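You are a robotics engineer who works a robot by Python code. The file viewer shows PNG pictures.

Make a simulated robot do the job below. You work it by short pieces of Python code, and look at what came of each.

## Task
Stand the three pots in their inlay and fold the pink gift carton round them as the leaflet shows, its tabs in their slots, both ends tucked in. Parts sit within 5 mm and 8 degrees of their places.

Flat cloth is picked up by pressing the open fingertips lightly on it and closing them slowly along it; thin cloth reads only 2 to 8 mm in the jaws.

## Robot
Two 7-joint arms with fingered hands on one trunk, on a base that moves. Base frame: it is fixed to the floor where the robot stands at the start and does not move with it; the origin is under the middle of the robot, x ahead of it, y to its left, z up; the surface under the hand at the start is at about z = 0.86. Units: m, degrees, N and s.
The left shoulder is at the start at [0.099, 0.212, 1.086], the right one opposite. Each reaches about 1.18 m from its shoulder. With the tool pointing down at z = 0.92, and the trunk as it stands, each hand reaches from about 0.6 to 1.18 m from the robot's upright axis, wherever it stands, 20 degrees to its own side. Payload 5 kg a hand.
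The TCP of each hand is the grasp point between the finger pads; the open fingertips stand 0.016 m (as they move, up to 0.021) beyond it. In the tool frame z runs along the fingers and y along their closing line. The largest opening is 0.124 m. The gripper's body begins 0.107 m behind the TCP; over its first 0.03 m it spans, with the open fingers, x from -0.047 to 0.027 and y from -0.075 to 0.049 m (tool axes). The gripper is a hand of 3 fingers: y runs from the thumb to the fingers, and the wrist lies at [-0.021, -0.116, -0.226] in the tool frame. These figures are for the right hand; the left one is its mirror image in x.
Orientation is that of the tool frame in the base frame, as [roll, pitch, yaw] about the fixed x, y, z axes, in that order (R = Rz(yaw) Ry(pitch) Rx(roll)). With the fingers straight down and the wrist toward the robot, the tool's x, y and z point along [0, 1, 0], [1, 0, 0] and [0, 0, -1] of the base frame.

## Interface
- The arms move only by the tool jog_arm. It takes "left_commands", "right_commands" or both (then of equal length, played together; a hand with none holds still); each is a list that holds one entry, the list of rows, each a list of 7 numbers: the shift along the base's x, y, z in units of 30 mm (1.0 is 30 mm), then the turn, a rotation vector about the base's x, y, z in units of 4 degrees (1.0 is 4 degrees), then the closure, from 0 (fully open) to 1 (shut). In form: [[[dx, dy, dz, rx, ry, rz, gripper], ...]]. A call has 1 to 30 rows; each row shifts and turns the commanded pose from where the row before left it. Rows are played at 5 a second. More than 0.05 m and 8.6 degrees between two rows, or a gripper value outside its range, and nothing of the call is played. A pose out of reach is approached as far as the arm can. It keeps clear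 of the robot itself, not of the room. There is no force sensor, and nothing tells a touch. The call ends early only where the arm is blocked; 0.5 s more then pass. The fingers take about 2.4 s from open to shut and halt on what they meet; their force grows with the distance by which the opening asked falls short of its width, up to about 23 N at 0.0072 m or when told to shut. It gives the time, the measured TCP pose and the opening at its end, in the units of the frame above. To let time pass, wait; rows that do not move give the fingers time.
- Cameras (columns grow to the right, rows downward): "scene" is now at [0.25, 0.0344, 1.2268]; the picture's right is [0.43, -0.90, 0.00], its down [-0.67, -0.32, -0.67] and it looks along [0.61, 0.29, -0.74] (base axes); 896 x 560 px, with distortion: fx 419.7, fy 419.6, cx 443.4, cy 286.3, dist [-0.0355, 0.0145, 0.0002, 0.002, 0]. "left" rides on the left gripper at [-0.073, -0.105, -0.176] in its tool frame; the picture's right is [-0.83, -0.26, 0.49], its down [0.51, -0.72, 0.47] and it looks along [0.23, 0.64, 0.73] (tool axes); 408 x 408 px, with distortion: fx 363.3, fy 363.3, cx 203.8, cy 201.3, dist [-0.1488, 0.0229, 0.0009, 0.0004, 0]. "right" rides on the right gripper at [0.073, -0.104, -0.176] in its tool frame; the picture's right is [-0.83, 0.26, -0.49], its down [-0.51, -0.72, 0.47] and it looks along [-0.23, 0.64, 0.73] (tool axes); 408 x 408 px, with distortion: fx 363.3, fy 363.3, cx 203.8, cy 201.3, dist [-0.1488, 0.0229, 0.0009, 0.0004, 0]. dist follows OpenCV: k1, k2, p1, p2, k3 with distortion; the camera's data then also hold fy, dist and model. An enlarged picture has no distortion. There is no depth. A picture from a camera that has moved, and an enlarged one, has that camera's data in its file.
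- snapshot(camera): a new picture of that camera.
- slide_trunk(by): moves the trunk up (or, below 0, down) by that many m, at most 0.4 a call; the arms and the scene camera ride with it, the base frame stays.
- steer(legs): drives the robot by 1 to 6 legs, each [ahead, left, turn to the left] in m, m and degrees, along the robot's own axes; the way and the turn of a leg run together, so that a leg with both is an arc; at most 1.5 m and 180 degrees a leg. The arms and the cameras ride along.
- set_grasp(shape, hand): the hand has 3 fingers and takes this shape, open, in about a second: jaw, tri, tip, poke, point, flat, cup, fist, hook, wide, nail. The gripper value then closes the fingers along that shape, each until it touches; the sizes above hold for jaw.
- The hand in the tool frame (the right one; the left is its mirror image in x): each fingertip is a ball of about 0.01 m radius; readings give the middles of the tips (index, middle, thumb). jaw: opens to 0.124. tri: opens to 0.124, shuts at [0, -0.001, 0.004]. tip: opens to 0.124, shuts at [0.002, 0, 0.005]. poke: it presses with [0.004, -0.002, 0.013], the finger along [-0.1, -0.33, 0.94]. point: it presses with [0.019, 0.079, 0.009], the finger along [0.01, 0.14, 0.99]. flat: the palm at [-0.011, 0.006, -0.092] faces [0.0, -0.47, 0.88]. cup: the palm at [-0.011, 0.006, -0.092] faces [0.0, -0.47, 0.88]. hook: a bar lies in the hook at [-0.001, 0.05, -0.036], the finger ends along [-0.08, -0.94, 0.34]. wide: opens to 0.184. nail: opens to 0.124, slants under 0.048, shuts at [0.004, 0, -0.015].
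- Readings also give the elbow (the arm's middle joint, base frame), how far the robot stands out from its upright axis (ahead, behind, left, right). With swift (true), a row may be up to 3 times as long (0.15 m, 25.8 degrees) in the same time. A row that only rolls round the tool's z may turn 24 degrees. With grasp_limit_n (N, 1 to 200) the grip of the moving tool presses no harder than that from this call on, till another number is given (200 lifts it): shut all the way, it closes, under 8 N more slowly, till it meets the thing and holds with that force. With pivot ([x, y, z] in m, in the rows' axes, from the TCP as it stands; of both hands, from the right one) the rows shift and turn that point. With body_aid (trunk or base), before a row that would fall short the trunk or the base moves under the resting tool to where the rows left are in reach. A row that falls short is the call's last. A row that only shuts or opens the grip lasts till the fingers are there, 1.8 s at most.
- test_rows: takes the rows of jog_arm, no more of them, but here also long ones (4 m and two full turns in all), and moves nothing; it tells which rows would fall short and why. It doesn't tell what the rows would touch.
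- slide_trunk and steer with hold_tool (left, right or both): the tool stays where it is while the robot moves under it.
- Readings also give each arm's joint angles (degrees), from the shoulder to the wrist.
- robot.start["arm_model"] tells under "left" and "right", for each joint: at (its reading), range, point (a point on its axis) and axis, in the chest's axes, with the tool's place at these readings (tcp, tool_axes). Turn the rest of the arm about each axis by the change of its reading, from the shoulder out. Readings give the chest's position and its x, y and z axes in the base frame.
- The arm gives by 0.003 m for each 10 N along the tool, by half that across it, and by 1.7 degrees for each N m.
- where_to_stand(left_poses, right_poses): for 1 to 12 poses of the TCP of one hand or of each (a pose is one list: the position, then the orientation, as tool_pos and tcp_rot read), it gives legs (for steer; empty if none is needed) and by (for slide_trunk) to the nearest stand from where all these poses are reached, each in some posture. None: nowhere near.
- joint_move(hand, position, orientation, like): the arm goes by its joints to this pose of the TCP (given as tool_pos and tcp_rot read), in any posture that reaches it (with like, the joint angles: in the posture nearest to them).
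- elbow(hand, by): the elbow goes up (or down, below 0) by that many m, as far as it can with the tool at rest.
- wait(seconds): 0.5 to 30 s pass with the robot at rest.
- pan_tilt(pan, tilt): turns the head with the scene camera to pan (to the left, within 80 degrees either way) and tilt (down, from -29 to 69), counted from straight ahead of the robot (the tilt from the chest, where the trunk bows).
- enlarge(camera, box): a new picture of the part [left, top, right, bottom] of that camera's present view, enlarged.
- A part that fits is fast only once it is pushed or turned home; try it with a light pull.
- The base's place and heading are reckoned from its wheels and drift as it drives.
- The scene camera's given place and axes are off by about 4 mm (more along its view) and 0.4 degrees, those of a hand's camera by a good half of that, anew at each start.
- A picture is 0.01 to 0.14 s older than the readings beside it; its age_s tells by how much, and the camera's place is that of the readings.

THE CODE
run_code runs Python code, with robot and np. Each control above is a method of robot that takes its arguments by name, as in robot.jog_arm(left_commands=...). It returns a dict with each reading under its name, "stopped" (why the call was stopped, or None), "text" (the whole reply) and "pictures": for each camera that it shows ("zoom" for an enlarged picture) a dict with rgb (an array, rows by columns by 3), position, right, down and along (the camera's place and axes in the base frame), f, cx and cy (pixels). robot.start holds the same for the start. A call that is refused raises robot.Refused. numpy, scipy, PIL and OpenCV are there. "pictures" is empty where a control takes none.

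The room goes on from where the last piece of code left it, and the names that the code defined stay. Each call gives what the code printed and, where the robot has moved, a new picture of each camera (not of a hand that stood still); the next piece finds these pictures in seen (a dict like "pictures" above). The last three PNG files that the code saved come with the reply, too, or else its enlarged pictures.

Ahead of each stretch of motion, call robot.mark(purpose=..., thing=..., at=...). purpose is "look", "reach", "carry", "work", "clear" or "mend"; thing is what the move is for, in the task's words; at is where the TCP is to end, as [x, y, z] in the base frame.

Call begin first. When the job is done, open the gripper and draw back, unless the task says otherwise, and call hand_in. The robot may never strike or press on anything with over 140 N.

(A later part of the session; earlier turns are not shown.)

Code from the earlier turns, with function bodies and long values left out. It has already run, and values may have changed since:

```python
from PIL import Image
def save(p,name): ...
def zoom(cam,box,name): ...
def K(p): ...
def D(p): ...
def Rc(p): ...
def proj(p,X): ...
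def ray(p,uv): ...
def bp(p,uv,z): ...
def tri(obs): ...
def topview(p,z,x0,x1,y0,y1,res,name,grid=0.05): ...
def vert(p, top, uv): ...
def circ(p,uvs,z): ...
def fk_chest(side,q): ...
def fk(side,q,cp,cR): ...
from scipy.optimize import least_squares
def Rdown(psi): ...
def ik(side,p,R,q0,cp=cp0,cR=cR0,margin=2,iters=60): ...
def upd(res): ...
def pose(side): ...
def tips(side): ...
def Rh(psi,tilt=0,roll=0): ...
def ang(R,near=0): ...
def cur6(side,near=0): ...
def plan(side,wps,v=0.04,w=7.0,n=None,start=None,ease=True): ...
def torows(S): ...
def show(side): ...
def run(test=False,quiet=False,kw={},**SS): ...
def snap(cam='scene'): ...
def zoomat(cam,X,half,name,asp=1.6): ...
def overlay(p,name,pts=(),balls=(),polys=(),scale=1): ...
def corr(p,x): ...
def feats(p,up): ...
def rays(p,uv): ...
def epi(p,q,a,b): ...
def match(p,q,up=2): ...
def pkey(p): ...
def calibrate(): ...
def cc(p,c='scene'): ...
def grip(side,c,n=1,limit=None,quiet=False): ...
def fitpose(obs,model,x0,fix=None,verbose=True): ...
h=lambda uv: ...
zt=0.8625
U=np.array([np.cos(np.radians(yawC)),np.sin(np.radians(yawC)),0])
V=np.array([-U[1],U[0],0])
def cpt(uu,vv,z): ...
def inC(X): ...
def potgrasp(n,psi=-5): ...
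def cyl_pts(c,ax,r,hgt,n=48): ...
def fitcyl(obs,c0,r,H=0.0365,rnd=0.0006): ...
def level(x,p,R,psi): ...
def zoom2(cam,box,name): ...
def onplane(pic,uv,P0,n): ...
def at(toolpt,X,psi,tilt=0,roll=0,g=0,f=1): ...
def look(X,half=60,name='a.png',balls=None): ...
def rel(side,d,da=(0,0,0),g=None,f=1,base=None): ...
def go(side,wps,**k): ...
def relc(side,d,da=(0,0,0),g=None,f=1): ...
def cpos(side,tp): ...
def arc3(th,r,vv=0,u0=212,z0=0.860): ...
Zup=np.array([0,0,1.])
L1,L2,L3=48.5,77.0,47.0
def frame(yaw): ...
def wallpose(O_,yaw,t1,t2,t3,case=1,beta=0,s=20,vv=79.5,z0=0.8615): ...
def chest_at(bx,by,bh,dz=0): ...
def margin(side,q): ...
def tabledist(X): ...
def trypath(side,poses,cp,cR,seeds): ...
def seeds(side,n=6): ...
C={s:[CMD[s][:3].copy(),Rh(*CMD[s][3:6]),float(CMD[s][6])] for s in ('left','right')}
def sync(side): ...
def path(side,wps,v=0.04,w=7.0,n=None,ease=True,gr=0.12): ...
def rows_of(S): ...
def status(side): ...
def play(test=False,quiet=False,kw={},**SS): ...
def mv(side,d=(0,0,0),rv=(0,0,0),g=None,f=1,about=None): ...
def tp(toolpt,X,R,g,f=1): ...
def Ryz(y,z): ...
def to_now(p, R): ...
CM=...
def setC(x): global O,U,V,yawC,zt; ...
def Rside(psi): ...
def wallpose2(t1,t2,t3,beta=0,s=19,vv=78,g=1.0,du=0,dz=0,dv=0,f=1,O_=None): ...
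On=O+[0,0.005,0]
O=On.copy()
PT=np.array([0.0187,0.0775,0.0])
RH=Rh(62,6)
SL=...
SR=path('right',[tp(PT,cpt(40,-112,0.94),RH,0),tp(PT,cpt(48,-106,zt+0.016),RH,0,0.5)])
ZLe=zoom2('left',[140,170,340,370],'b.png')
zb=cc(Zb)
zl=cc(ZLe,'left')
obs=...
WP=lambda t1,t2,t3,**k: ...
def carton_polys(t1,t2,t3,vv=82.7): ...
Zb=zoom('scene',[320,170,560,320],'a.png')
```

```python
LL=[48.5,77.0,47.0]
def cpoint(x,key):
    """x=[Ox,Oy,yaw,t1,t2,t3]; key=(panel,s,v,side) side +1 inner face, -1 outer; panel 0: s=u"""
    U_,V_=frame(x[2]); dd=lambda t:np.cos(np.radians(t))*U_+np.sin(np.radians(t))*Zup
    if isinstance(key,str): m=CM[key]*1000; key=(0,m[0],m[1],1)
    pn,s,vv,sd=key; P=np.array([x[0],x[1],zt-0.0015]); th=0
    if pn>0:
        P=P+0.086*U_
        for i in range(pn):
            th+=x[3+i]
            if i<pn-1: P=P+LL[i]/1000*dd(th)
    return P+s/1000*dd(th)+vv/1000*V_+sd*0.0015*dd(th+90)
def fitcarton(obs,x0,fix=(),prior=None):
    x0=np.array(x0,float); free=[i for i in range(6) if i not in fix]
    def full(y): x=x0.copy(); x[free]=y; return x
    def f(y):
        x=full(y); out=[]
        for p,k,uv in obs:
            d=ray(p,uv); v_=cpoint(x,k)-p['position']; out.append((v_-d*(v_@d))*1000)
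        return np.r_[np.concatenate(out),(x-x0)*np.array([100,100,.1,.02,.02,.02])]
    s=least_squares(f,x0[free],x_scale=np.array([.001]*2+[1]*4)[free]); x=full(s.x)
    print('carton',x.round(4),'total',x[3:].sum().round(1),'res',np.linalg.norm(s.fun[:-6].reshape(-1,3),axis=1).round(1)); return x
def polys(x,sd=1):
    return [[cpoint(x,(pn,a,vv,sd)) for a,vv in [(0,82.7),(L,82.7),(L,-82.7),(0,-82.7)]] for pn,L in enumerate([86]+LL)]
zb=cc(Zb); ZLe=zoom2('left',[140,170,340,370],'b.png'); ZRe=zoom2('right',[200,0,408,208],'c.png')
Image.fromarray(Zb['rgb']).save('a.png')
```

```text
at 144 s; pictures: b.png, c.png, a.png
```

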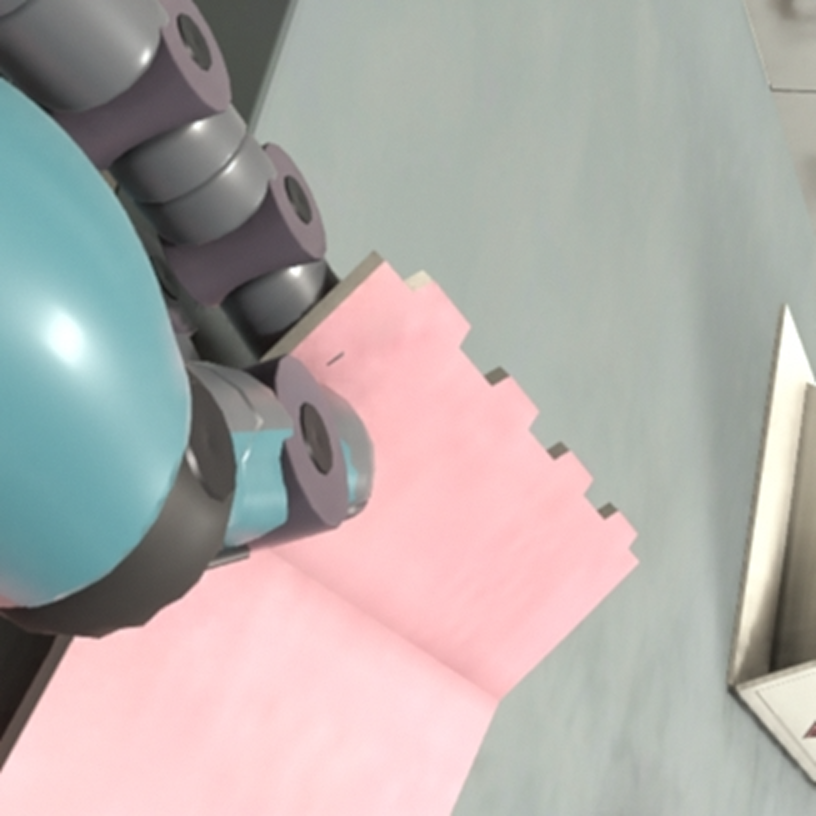

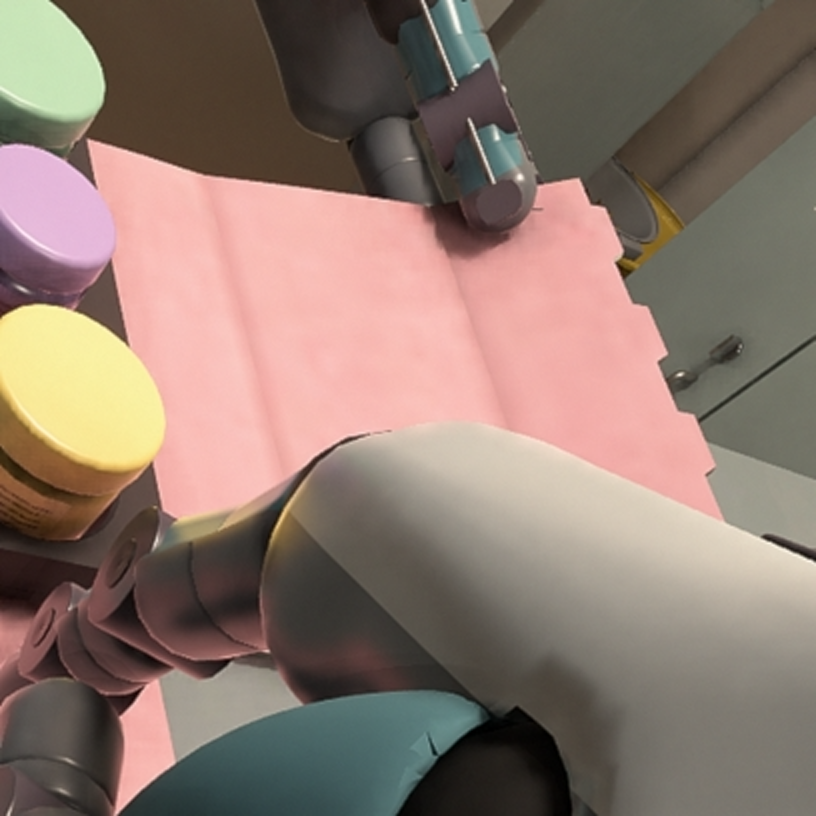

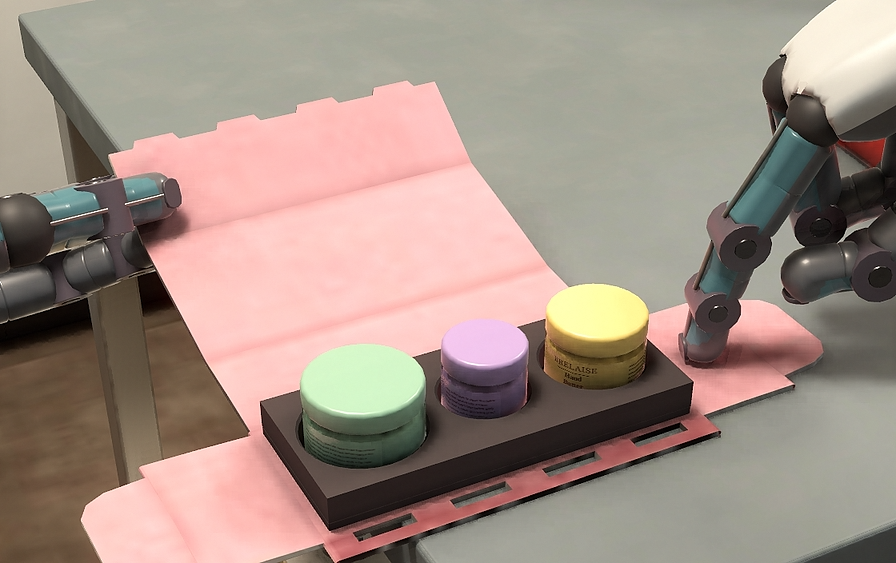

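```python
zl=cc(ZLe,'left'); zr=cc(ZRe,'right')
EL,ER=(3,47,82.7,1),(3,47,-82.7,1)
obs=[(zb,EL,(109,154)),(zb,ER,(435,82)),(zb,(3,0,-82.7,1),(470,162)),(zb,(2,0,82.7,1),(209,364)),(zb,(2,0,-82.7,1),(549,269)),(zb,'fRf',(794,385)),(zb,'lipR',(720,431)),(zb,'s1b',(353,532)),(zb,'fLbr',(249,436)),(zb,'s4c',(681,422)),
 (zl,EL,h((384,262))),(zl,ER,h((638,562))),(zl,(3,0,-82.7,1),h((498,700))),(zr,EL,h((581,179))),(zr,(2,0,82.7,1),h((205,176)))]
xk=fitcarton(obs,[O[0],O[1],0,2,12,30])
def pinch_in_wall(x):
    P0=cpoint(x,(3,0,0,0)); d=(cpoint(x,(3,10,0,0))-P0)*100; V_=frame(x[2])[1]; n=np.cross(V_,d)
    p,R=pose('left'); M=np.array([d,V_,n]); print('tips in wall (s,v,out)',((tips('left')-P0)@M.T*1000).round(1).tolist(),'tcp',((p-P0)@M.T*1000).round(1),'hand lead',np.degrees(np.arctan2(R[:,1]@d,R[:,1]@n)).round(1))
pinch_in_wall(xk)
```

```text
carton [ 0.494   0.6801  0.193   2.8131 10.9305 20.4718] total 34.2 res [0.1 0.8 1.5 1.2 0.9 0.6 0.5 0.6 1.2 0.5 0.5 0.6 0.4 1.4 1.6]
tips in wall (s,v,out) [[31.5, 70.9, 6.8], [5.4, 73.1, 10.4], [18.3, 73.1, -9.7]] tcp [18.6 75.7  1.5] hand lead 20.4
at 144 s; pictures: none, as the robot has not moved
```

```python
def WQ(t1,t2,t3,lead=20,s=18.6,out=1.5,vv=76.5,beta=4,g=1.0,f=1,x=None,du=0,dz=0):
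    x=np.r_[(xk if x is None else x)[:3],t1,t2,t3]; U_,V_=frame(x[2]); dd=lambda t:np.cos(np.radians(t))*U_+np.sin(np.radians(t))*Zup
    th=t1+t2+t3; p=cpoint(x,(3,s,vv,0))+out/1000*dd(th-90)+du/1000*U_+dz/1000*Zup
    n=dd(th+lead-90); z_=-V_*np.cos(np.radians(beta))+dd(th+lead)*np.sin(np.radians(beta)); return (p,np.c_[np.cross(n,z_),n,z_],g,f)
print(WQ(*xk[3:])[0]-C['left'][0])
play(left=path('left',[WQ(1,12,35),WQ(0,14,50)],w=5))
def views(box=[320,170,560,320],lbox=[140,170,340,370],rbox=[200,0,408,208]):
    global zb,zl,zr
    zb=cc(zoom('scene',box,'a.png')); zl=cc(zoom2('left',lbox,'b.png'),'left'); zr=cc(zoom2('right',rbox,'c.png'),'right')
views()
```

```text
[ 0.0021 -0.0001  0.0012]
left tcp [0.7144 0.7576 0.8961] err mm [1.9 0.3 0.7] deg [0.1 0.4 0.1] gap 0.0007 q [56.3, 34.0, -17.1, 108.0, 31.0, -25.1, 106.6]
   tips tool [[-0.009, 0.0094, 0.0048], [0.0166, 0.0026, 0.0015], [-0.0021, -0.0098, 0.0022]] carton [[233.1, 74.1, 904.3], [223.5, 75.6, 879.5], [213.3, 76.1, 899.4]]
at 146 s; pictures: scene, right, left, a.png, b.png, c.png
```

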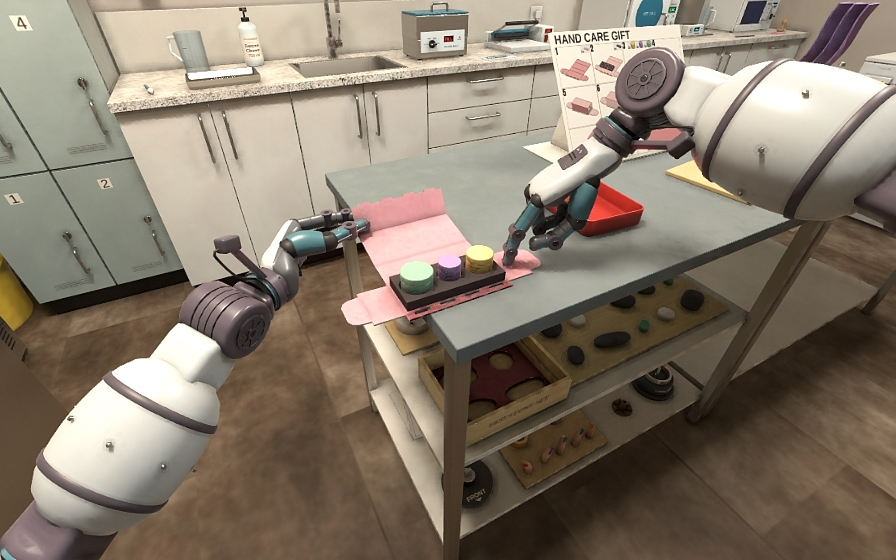

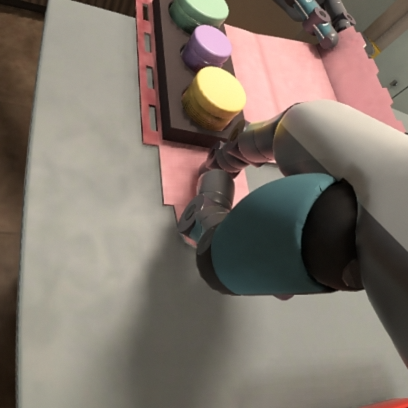

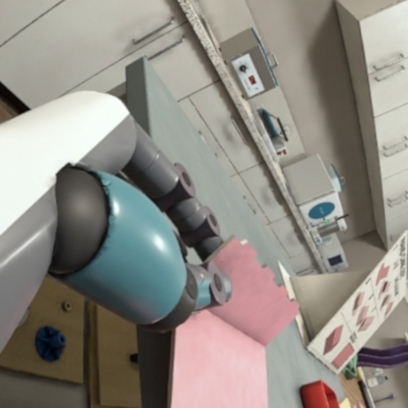

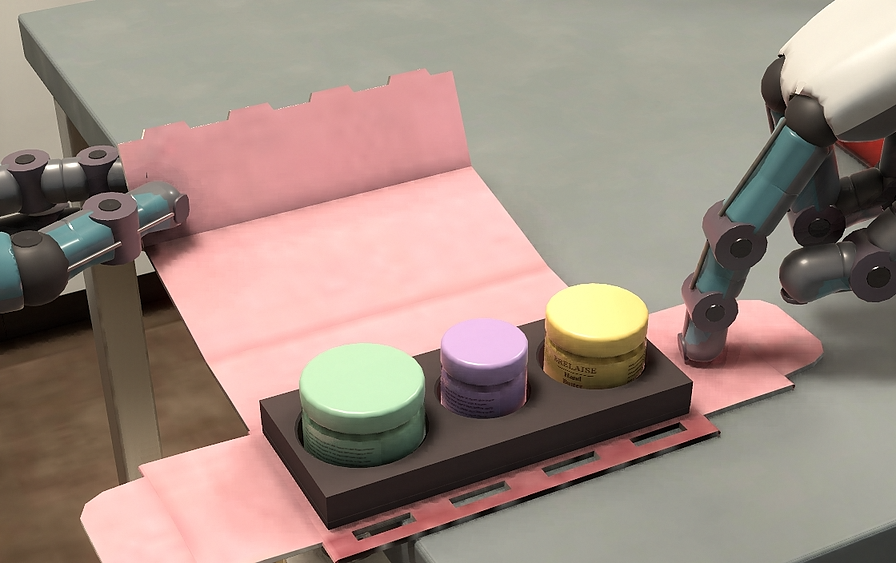

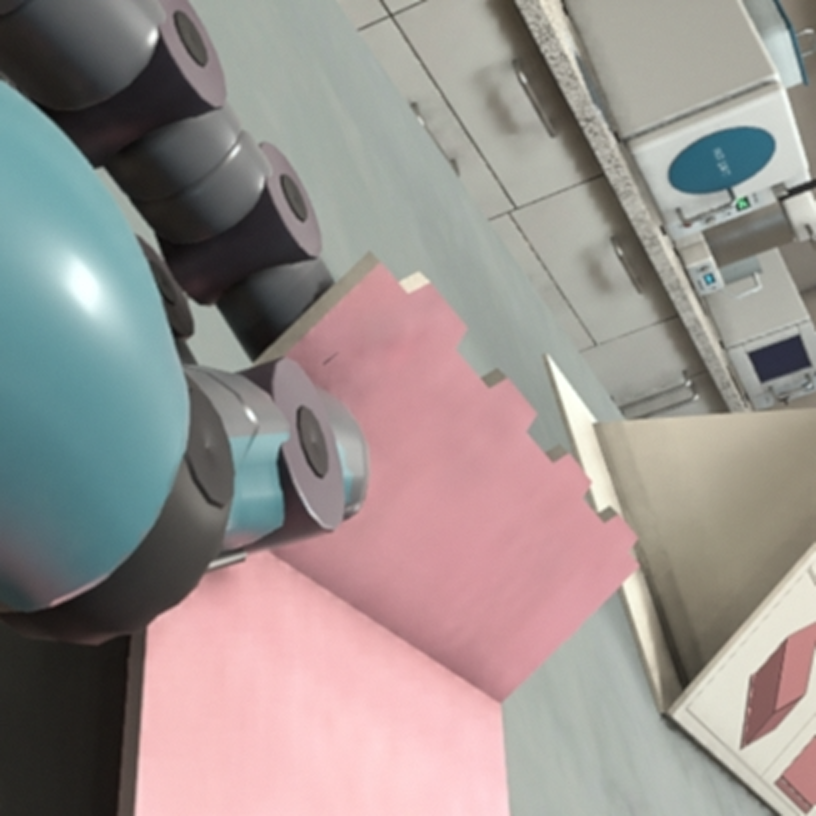

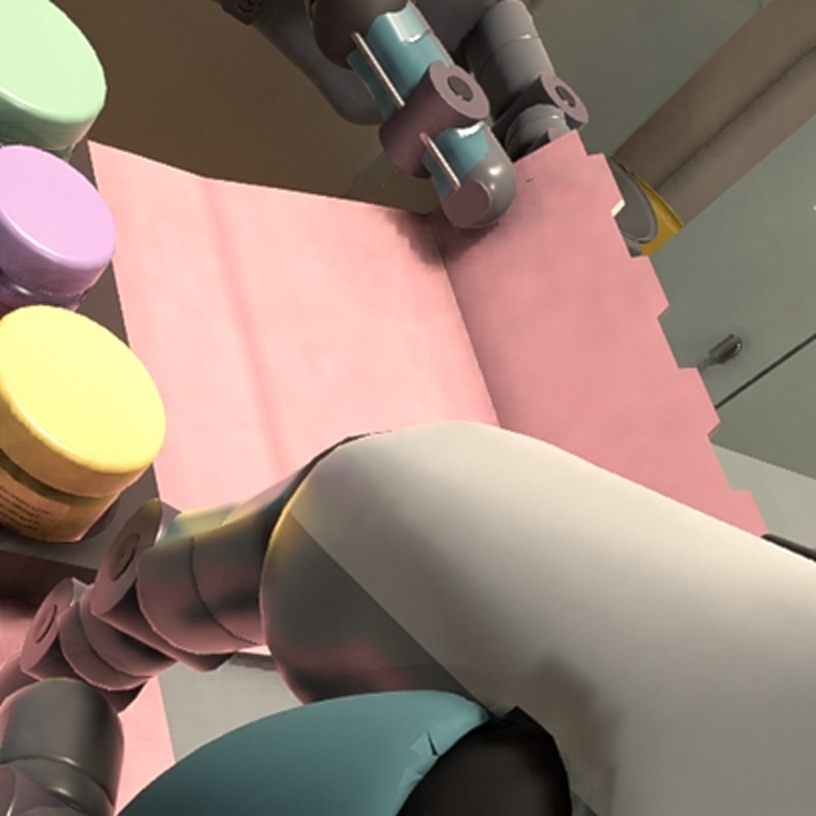

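```python
xk[0]-=0.0003
S=path('left',[WQ(0,15,70),WQ(1,18,88),WQ(15,24,88),WQ(30,27,88),WQ(50,28,88)],w=6)
play(test=True,left=S)
play(left=S)
views(box=[320,140,560,330],rbox=[150,0,408,258])
```

```text
19 rows: every row is in reach
left fingertips at the last pose, as now bent (base frame): [[0.6, 0.753, 0.988], [0.626, 0.754, 0.984], [0.609, 0.754, 0.969]]
left tcp [0.6105 0.7577 0.9799] err mm [1.5 0.7 0.8] deg [ 0.1  0.2 -0.2] gap 0.0012 q [64.2, 38.9, -24.4, 98.1, -7.2, 42.1, 67.0]
   tips tool [[-0.0089, 0.0088, 0.0041], [0.016, 0.0062, 0.0026], [-0.0001, -0.01, 0.003]] carton [[108.8, 75.0, 987.7], [133.9, 74.8, 987.7], [119.5, 75.5, 969.9]]
at 150 s; pictures: scene, right, left, a.png, b.png, c.png
```

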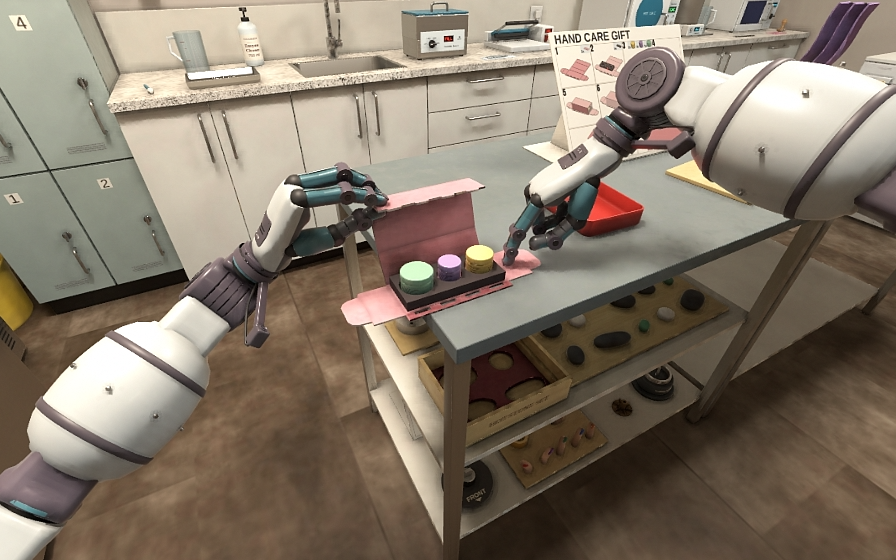

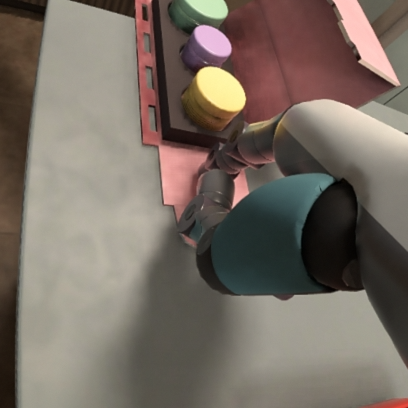

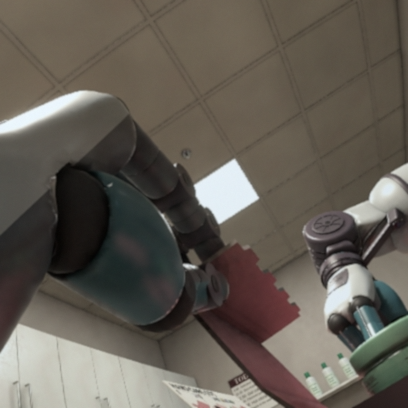

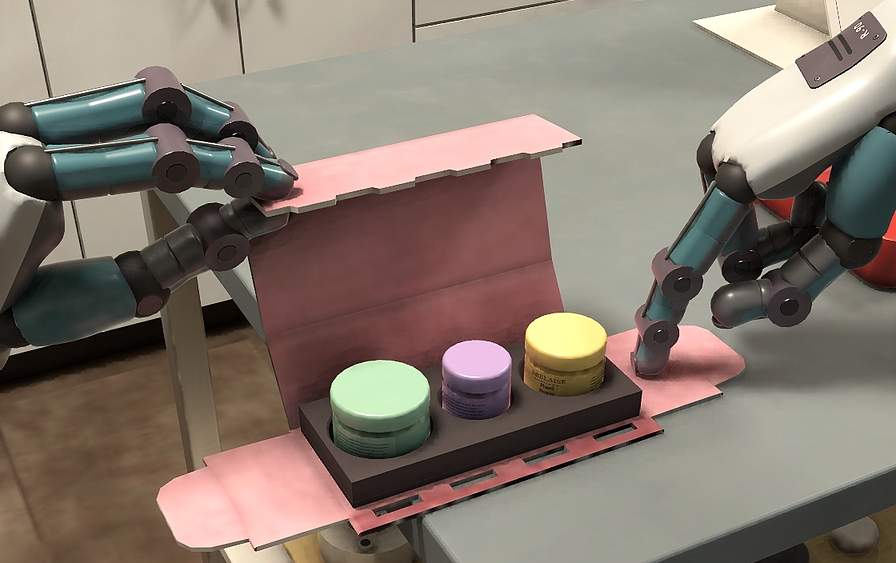

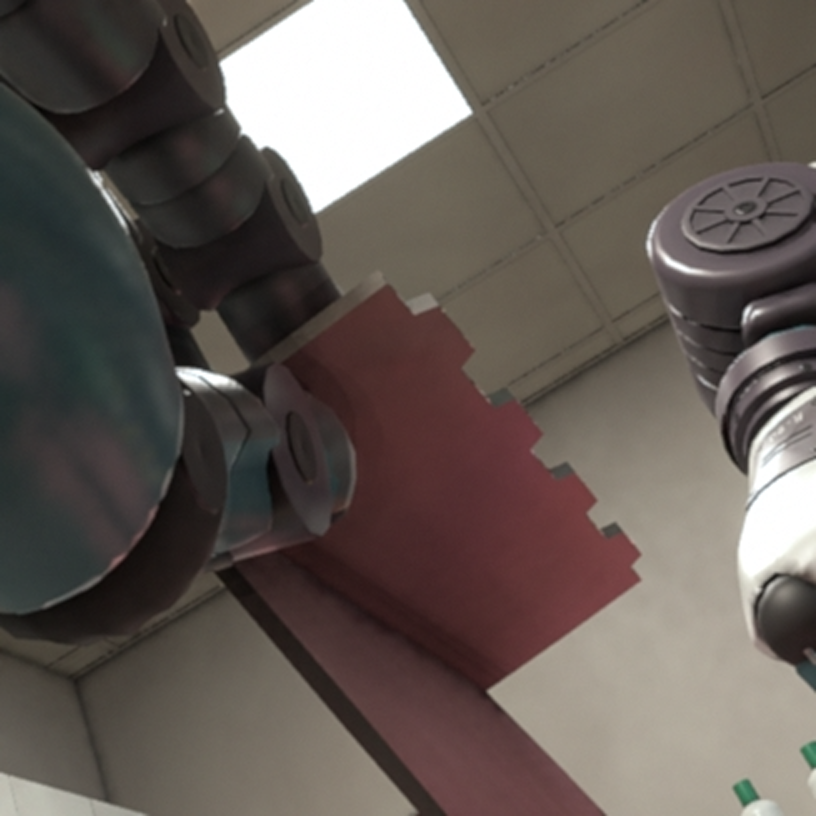

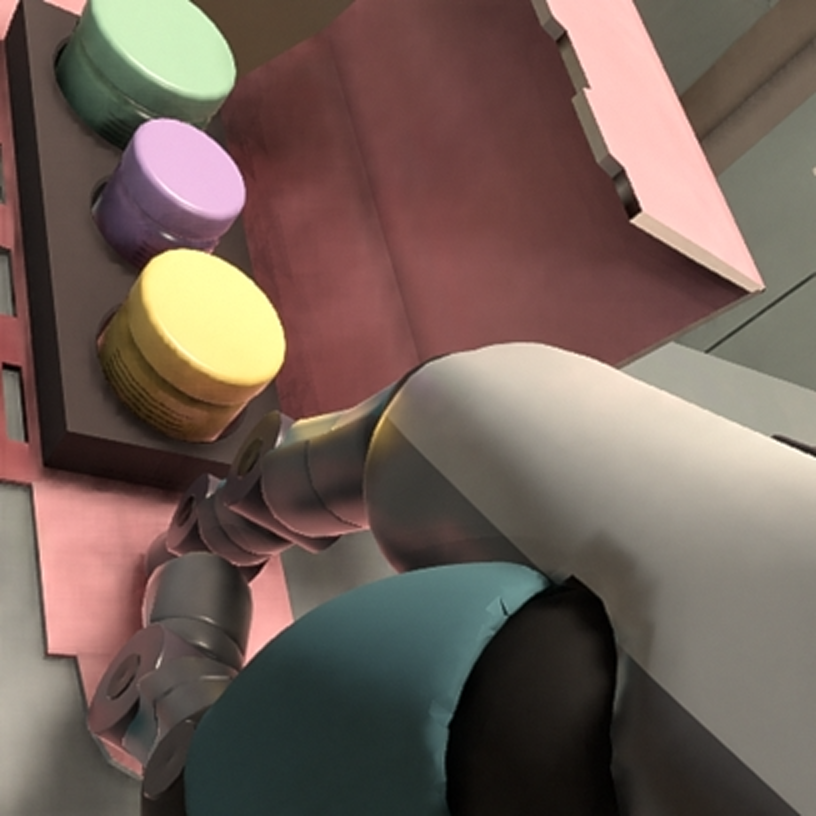

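```python
ELo,ERo=(3,47,82.7,-1),(3,47,-82.7,-1)
obs=[(zb,ERo,(582,138)),(zb,(3,0,-82.7,-1),(534,114)),(zb,(2,0,82.7,1),(266,338)),(zb,(2,0,-82.7,1),(552,259)),(zb,'fRf',(722,392)),(zb,'lipR',(662,428)),(zb,'s1b',(372,510)),(zb,'s4c',(632,420)),(zb,'fLr',(346,520)),
 (zl,EL,h((388,283))),(zl,ER,h((641,578))),(zl,(3,1.5,-82.7,1),h((486,690))),(zr,ERo,h((641,211))),(zr,ER,h((630,220))),(zr,(3,1.5,-82.7,1),h((751,292))),(zr,(2,0,82.7,1),h((327,33))),(zr,'fRr',h((31,484))),(zr,'fRf',h((47,653)))]
xk=fitcarton(obs,np.r_[xk[:3],50,28,88]); pinch_in_wall(xk)
```

```text
carton [  0.4946   0.6799   0.229   57.8893  14.0168 101.0789] total 173.0 res [0.6 0.3 0.5 0.6 0.4 0.3 0.8 0.9 2.3 0.3 0.4 1.4 0.  0.6 1.7 1.5 1.  1. ]
tips in wall (s,v,out) [[30.8, 73.9, 9.0], [5.9, 73.6, 12.1], [18.0, 74.4, -7.3]] tcp [19.9 77.3  2.5] hand lead 12.8
at 150 s; pictures: none, as the robot has not moved
```

```python
kw=dict(lead=12,s=19.9,out=2.5,vv=77)
print(WQ(*xk[3:],**kw)[0]-C['left'][0])
S=path('left',[WQ(63,22,99,**kw),WQ(66,33,97,**kw),WQ(71,45,95,**kw)],w=5)
play(left=S)
views(box=[320,160,560,330],rbox=[100,0,358,258],lbox=[140,208,340,408])
overlay(zb,'a.png',polys=polys(np.r_[xk[:3],71,45,95],-1)[1:])
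```

```text
[0.0016 0.0004 0.0008]
left tcp [0.5445 0.7576 0.9712] err mm [0.5 0.5 3.5] deg [-0.3 -0.4  0.2] gap 0.0003 q [67.0, 41.8, -26.2, 101.7, -22.4, 55.3, 49.3]
   tips tool [[-0.0088, 0.0084, 0.004], [0.0157, 0.0073, 0.0045], [0.0011, -0.0095, 0.0031]] carton [[40.5, 75.1, 971.1], [59.0, 73.1, 987.1], [60.0, 75.3, 964.9]]
at 153 s; pictures: scene, left, b.png, c.png, a.png
```

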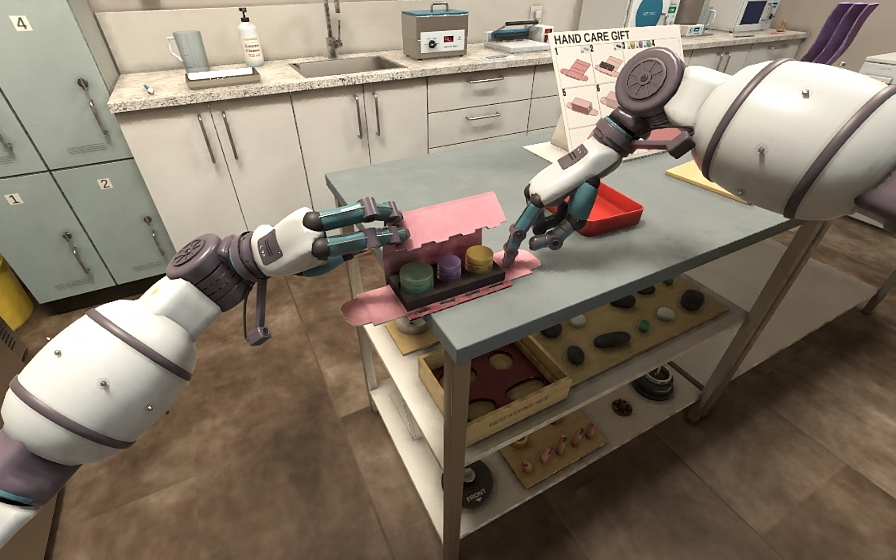

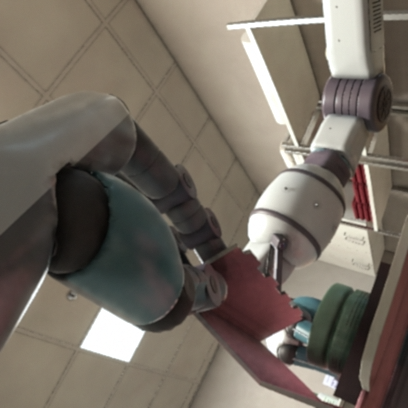

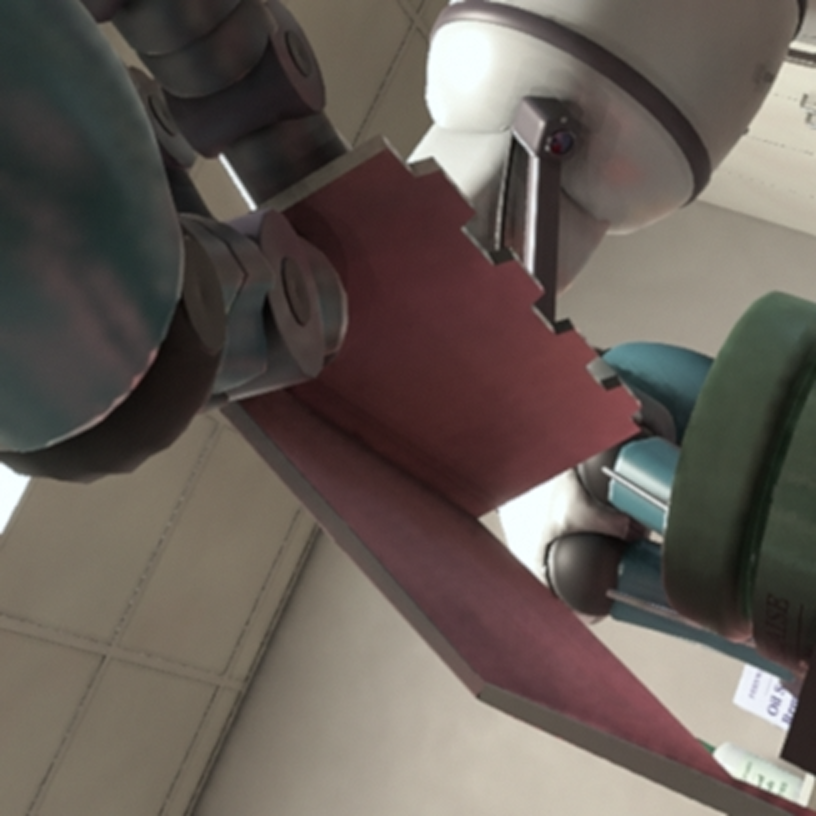

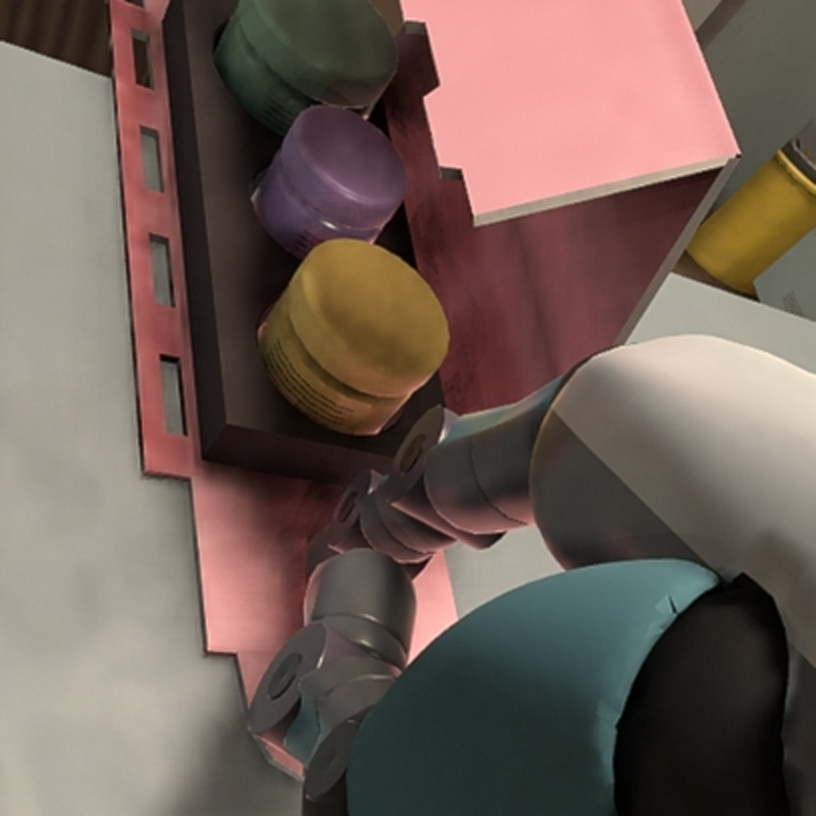

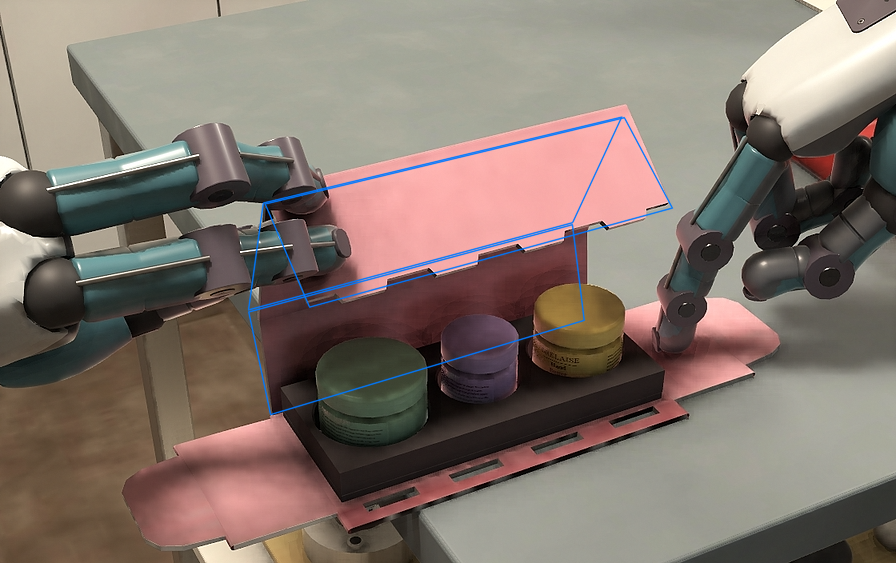

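```python
obs=[(zb,ERo,(667,203)),(zb,(3,0,-82.7,-1),(627,105)),(zb,'fRf',(754,371)),(zb,'lipR',(690,412)),(zb,'s1b',(363,502)),(zb,'s4c',(654,406)),(zb,'fLr',(334,513)),
 (zl,EL,h((389,149))),(zl,ER,h((641,433))),(zl,(3,1.5,-82.7,1),h((476,517))),(zl,(2,0,82.7,1),h((484,683))),(zr,ERo,h((473,216))),(zr,(3,1.5,-82.7,1),h((724,165))),(zr,'fRr',h((191,477))),(zr,'fRf',h((206,652))),(zr,'lipR',h((143,471)))]
xk=fitcarton(obs,np.r_[xk[:3],75,35,95]); pinch_in_wall(xk)
```

```text
carton [  0.4937   0.6804   0.0122  84.1025  23.0599 111.6111] total 218.8 res [0.5 0.6 0.9 1.3 1.1 0.7 1.1 0.1 1.6 1.6 1.7 1.1 1.8 0.4 0.8 0.9]
tips in wall (s,v,out) [[30.4, 73.7, 9.8], [5.9, 71.7, 10.6], [19.0, 74.0, -7.3]] tcp [20.7 77.1  2.1] hand lead 4.6
at 153 s; pictures: none, as the robot has not moved
```

```python
kw=dict(lead=2,s=20.7,out=2.1,vv=77)
S=path('left',[WQ(81,40,102,**kw),WQ(82,52,93,**kw),WQ(84,62,88,**kw)],w=5,v=0.008)
play(left=S)
views(box=[320,170,560,340],rbox=[100,0,358,258],lbox=[140,208,340,408])
overlay(zb,'a.png',polys=polys(np.r_[xk[:3],84,62,88],-1)[1:])
```

```text
left tcp [0.5078 0.7569 0.9388] err mm [ 0.7 -0.6  2.3] deg [-0.1 -0.1  0.2] gap 0.0009 q [65.1, 43.1, -27.4, 105.3, -28.8, 57.7, 41.6]
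   tips tool [[-0.0077, 0.0069, 0.0048], [0.0153, 0.0072, 0.0041], [0.0017, -0.0105, 0.0032]] carton [[5.9, 73.6, 936.0], [18.5, 72.7, 955.3], [25.7, 74.6, 934.2]]
at 155 s; pictures: scene, right, left, b.png, c.png, a.png
```

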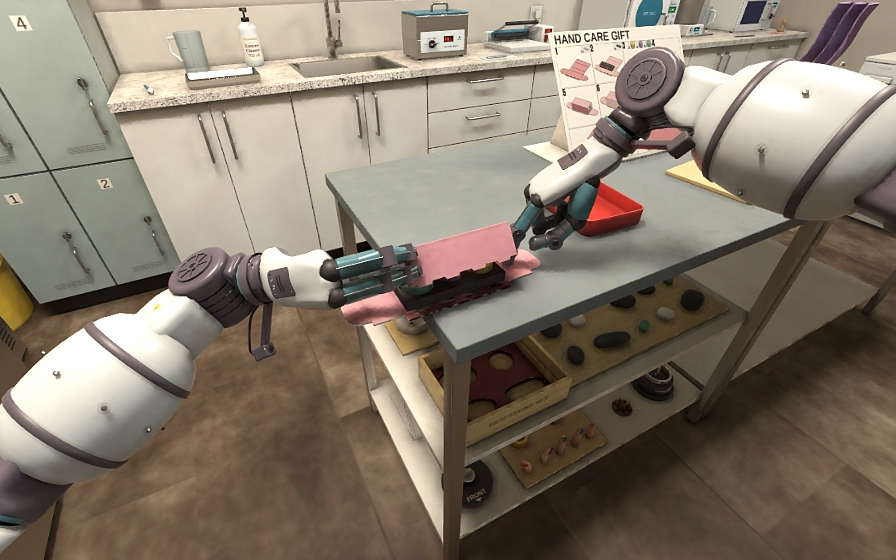

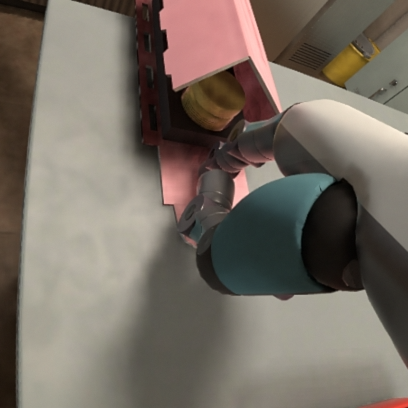

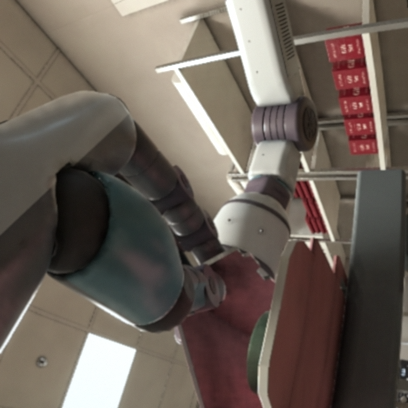

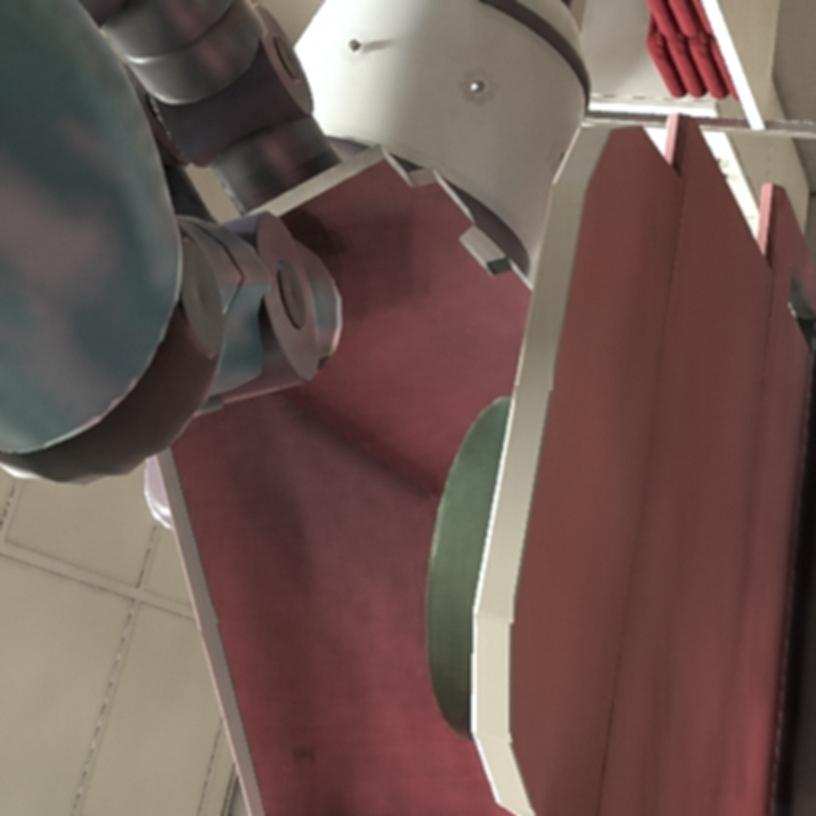

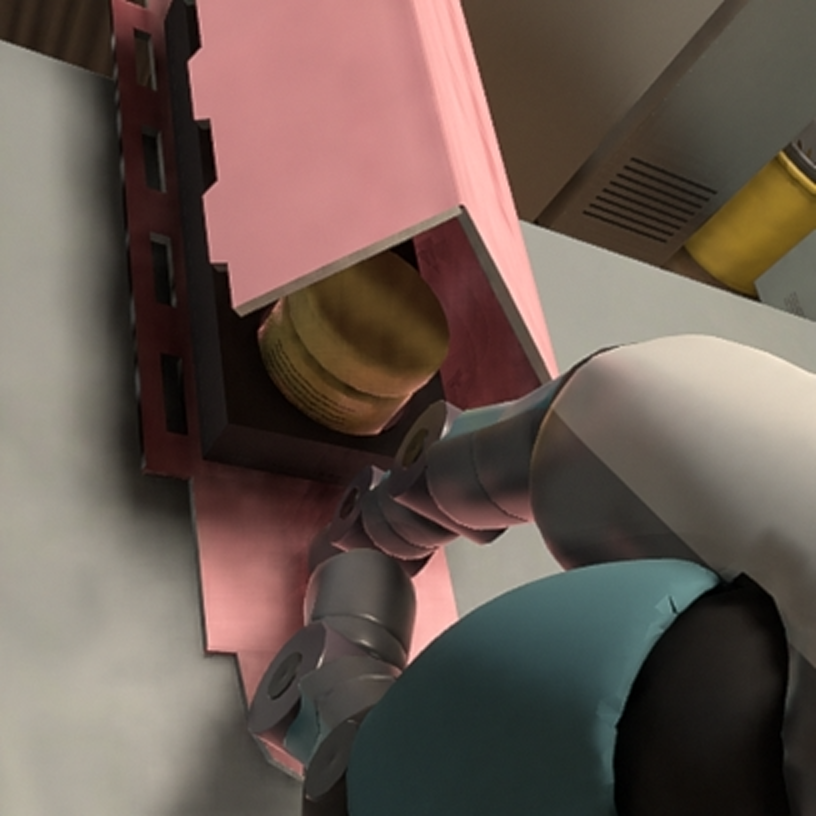

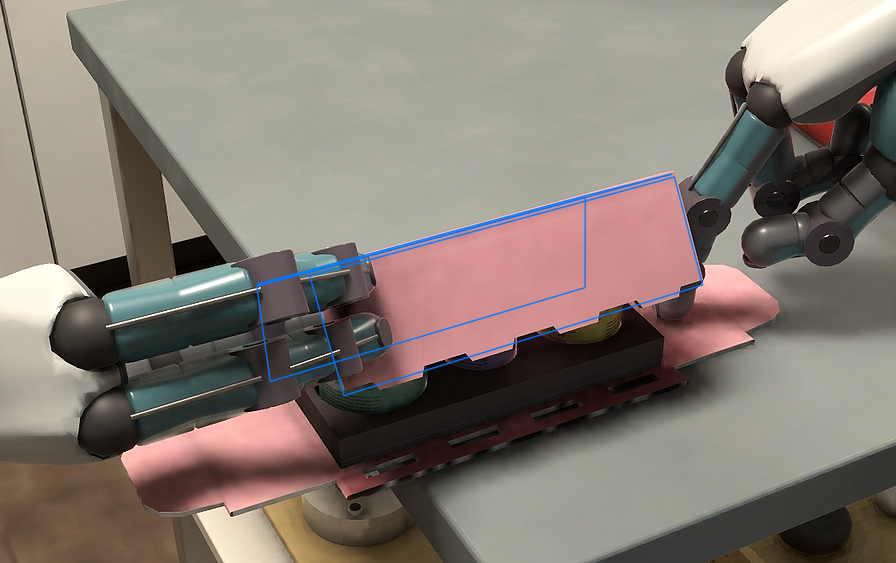

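```python
obs=[(zb,ERo,(700,281)),(zb,(3,0,-82.7,-1),(673,172)),(zb,'fRf',(754,339)),(zb,'lipR',(689,380)),(zb,'s1b',(361,470)),(zb,'fLr',(333,481)),
 (zl,EL,h((385,160))),(zr,ERo,h((234,306))),(zr,ER,h((241,317))),(zr,(3,1.5,-82.7,1),h((459,216))),(zr,'fRr',h((191,477))),(zr,'fRf',h((206,652))),(zr,'lipR',h((143,470)))]
xk=fitcarton(obs,np.r_[xk[:3],84,62,88]); pinch_in_wall(xk)
print([inC(bp(zb,uv,zt+0.0155)) for uv in [(340,436),(663,337)]], O,xk[:2])
```

```text
carton [ 0.4932  0.6808  0.1178 86.2624 57.3473 91.228 ] total 234.8 res [0.9 0.6 0.5 0.9 0.6 1.3 1.  1.  0.6 0.9 0.7 1.2 1. ]
tips in wall (s,v,out) [[28.4, 71.8, 7.7], [5.4, 70.9, 8.5], [18.5, 72.7, -9.5]] tcp [20.2 76.   1. ] hand lead 1.3
[array([ 20.5,  78.9, 877.7]), array([ 17.4, -77.2, 877.7])] [0.4918 0.679  0.    ] [0.4932 0.6808]
at 155 s; pictures: none, as the robot has not moved
```

```python
O=np.r_[xk[:2],0]; yawC=xk[2]; U,V=frame(yawC)
kw=dict(lead=1.5,s=20.2,out=1.2,vv=76.3)
S=path('left',[WQ(90,68,90,**kw),WQ(91,77,92,**kw),WQ(90,84,95,dz=-0.8,**kw)],w=4,v=0.008)
play(left=S)
zb=cc(zoom('scene',[385,235,535,329],'a.png')); zr=cc(zoom2('right',[120,10,280,170],'c.png'),'right')
```

```text
left tcp [0.5038 0.7568 0.897 ] err mm [ 2.9 -0.3  0.7] deg [ 0.  -0.4 -0.1] gap 0.0008 q [68.8, 46.2, -30.5, 107.6, -46.8, 63.8, 24.9]
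   tips tool [[-0.0076, 0.009, 0.0037], [0.0165, 0.0051, 0.0031], [0.0013, -0.0093, 0.0023]] carton [[1.8, 72.8, 889.0], [5.4, 71.7, 913.2], [20.0, 73.5, 898.3]]
at 157 s; pictures: scene, left, a.png, c.png
```

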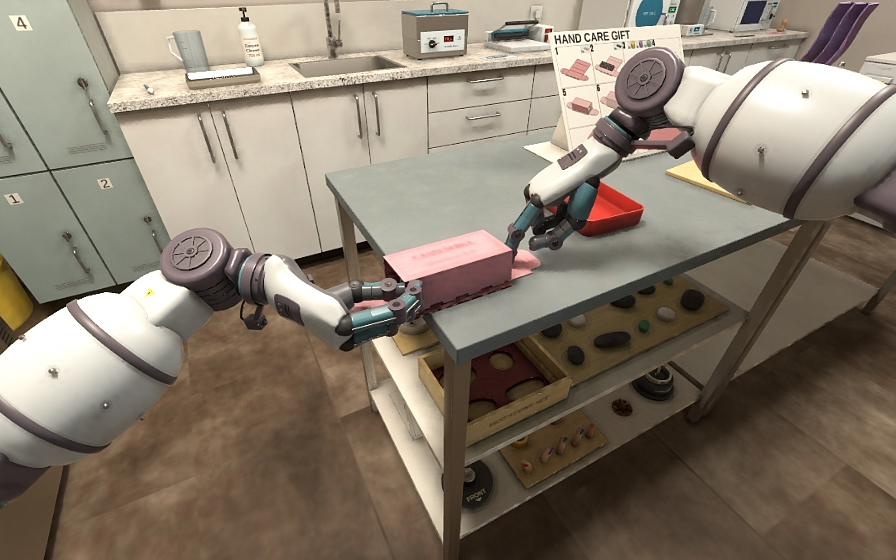

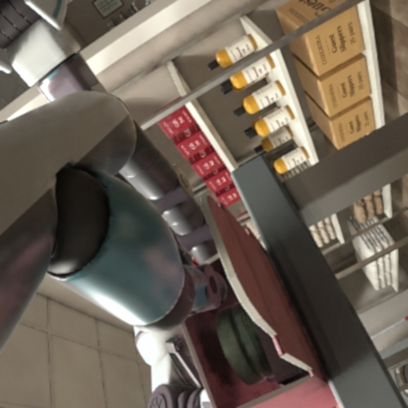

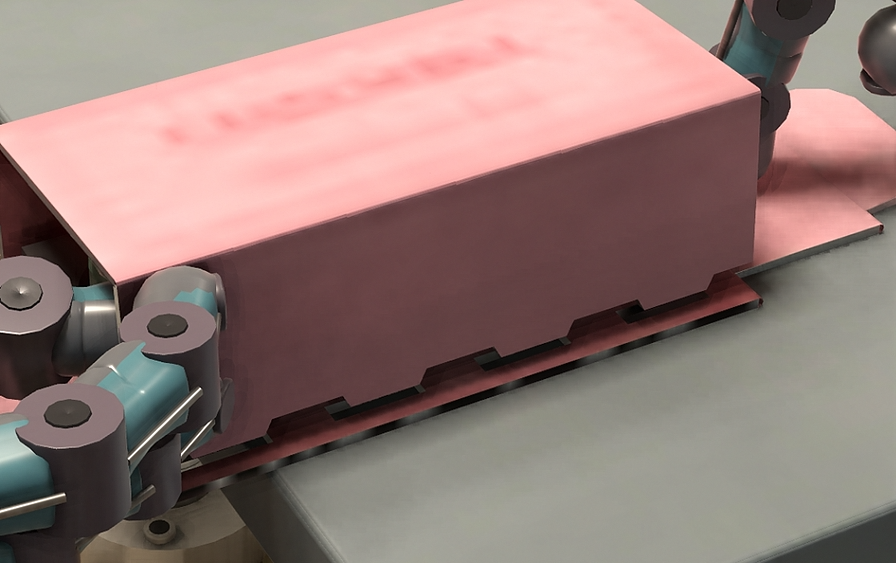

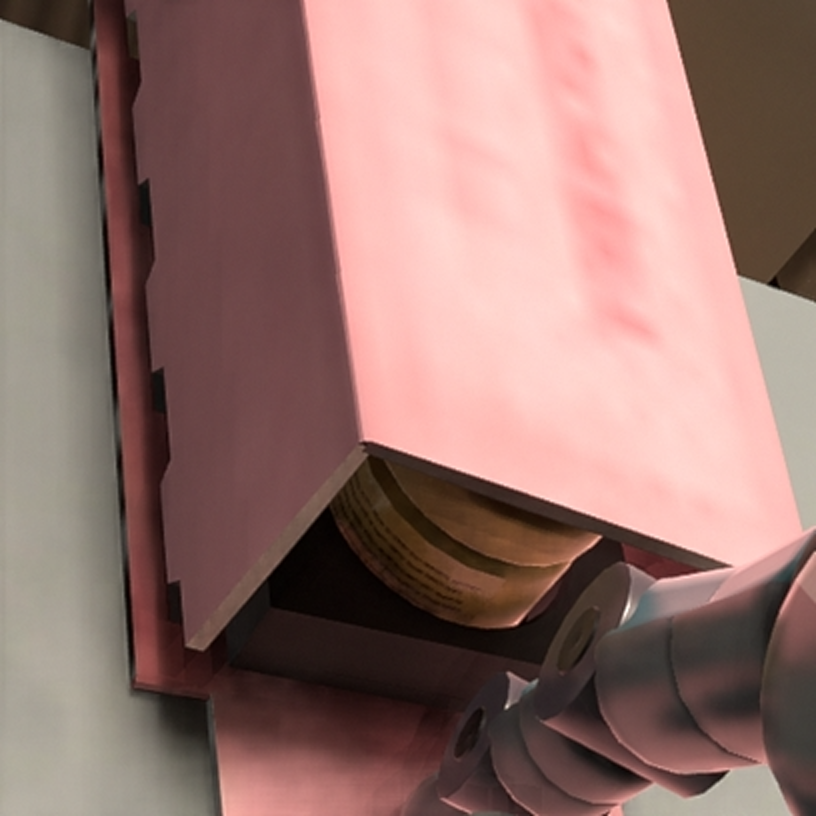

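```python
obs=[(zb,ERo,(752,262)),(zb,(3,0,-82.7,-1),(760,95)),(zb,(3,0,82.7,-1),(116,287)),(zb,'fRf',(881,225)),(zb,'lipR',(761,298)),(zb,'fRr',(735,273)),(zb,'s4d',(624,323)),(zb,'s3d',(563,337)),
 (zr,ERo,h((187,646))),(zr,ER,h((205,651))),(zr,(3,1.5,-82.7,1),h((370,455))),(zr,'fRr',h((212,696))),(zr,'lipR',h((133,683)))]
obs=[o_ for o_ in obs if o_[1] not in ('s4d','s3d')]
xk=fitcarton(obs,np.r_[xk[:3],90,84,92]); pinch_in_wall(xk)
O=np.r_[xk[:2],0]; yawC=xk[2]; U,V=frame(yawC)
print('tab tip',inC(cpoint(xk,(3,50.5,0,0))),'H3',inC(cpoint(xk,(3,0,0,0))))
print('ERo tri',inC(tri([(zb,(752,262)),(zr,h((187,646)))])[0]),'lipR tri',inC(tri([(zb,(761,298)),(zr,h((133,683)))])[0]),'top',inC(tri([(zb,(760,94)),(zr,h((361,444)))])[0]))
```

```text
carton [ 0.494   0.6811 -0.0202 88.8718 84.9537 90.9844] total 264.8 res [0.2 0.8 0.  0.2 0.2 0.4 0.4 0.3 0.3 0.8 0.8]
tips in wall (s,v,out) [[29.2, 72.5, 6.9], [4.8, 71.4, 5.6], [18.3, 73.3, -10.3]] tcp [20.4 75.7 -1.2] hand lead 6.1
tab tip [  5.8   0.  867.2] H3 [ 10.4   0.  917.5]
ERo tri [  4.6 -82.4 870.9] lipR tri [  0.2 -83.5 861.8] top [  9.6 -82.4 917.2]
at 157 s; pictures: none, as the robot has not moved
```

```python
H3=cpoint(xk,(3,0,76,0))
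play(left=path('left',[mv('left',[0,0,-0.0035],rv=-5*V,about=H3)],n=4))
zb=cc(zoom('scene',[385,235,535,329],'a.png')); zr=cc(zoom2('right',[120,10,280,170],'c.png'),'right')
```

```text
left tcp [0.504  0.7559 0.8933] err mm [ 1.2 -1.2  0.8] deg [ 0.1 -0.2 -0.2] gap 0.0008 q [69.4, 46.7, -31.0, 108.0, -49.3, 64.3, 22.8]
   tips tool [[-0.007, 0.0096, 0.0042], [0.0165, 0.0051, 0.0031], [0.0013, -0.0093, 0.0023]] carton [[1.1, 71.1, 885.1], [3.3, 70.5, 909.0], [19.1, 72.4, 895.3]]
at 159 s; pictures: scene, left, a.png, c.png
```

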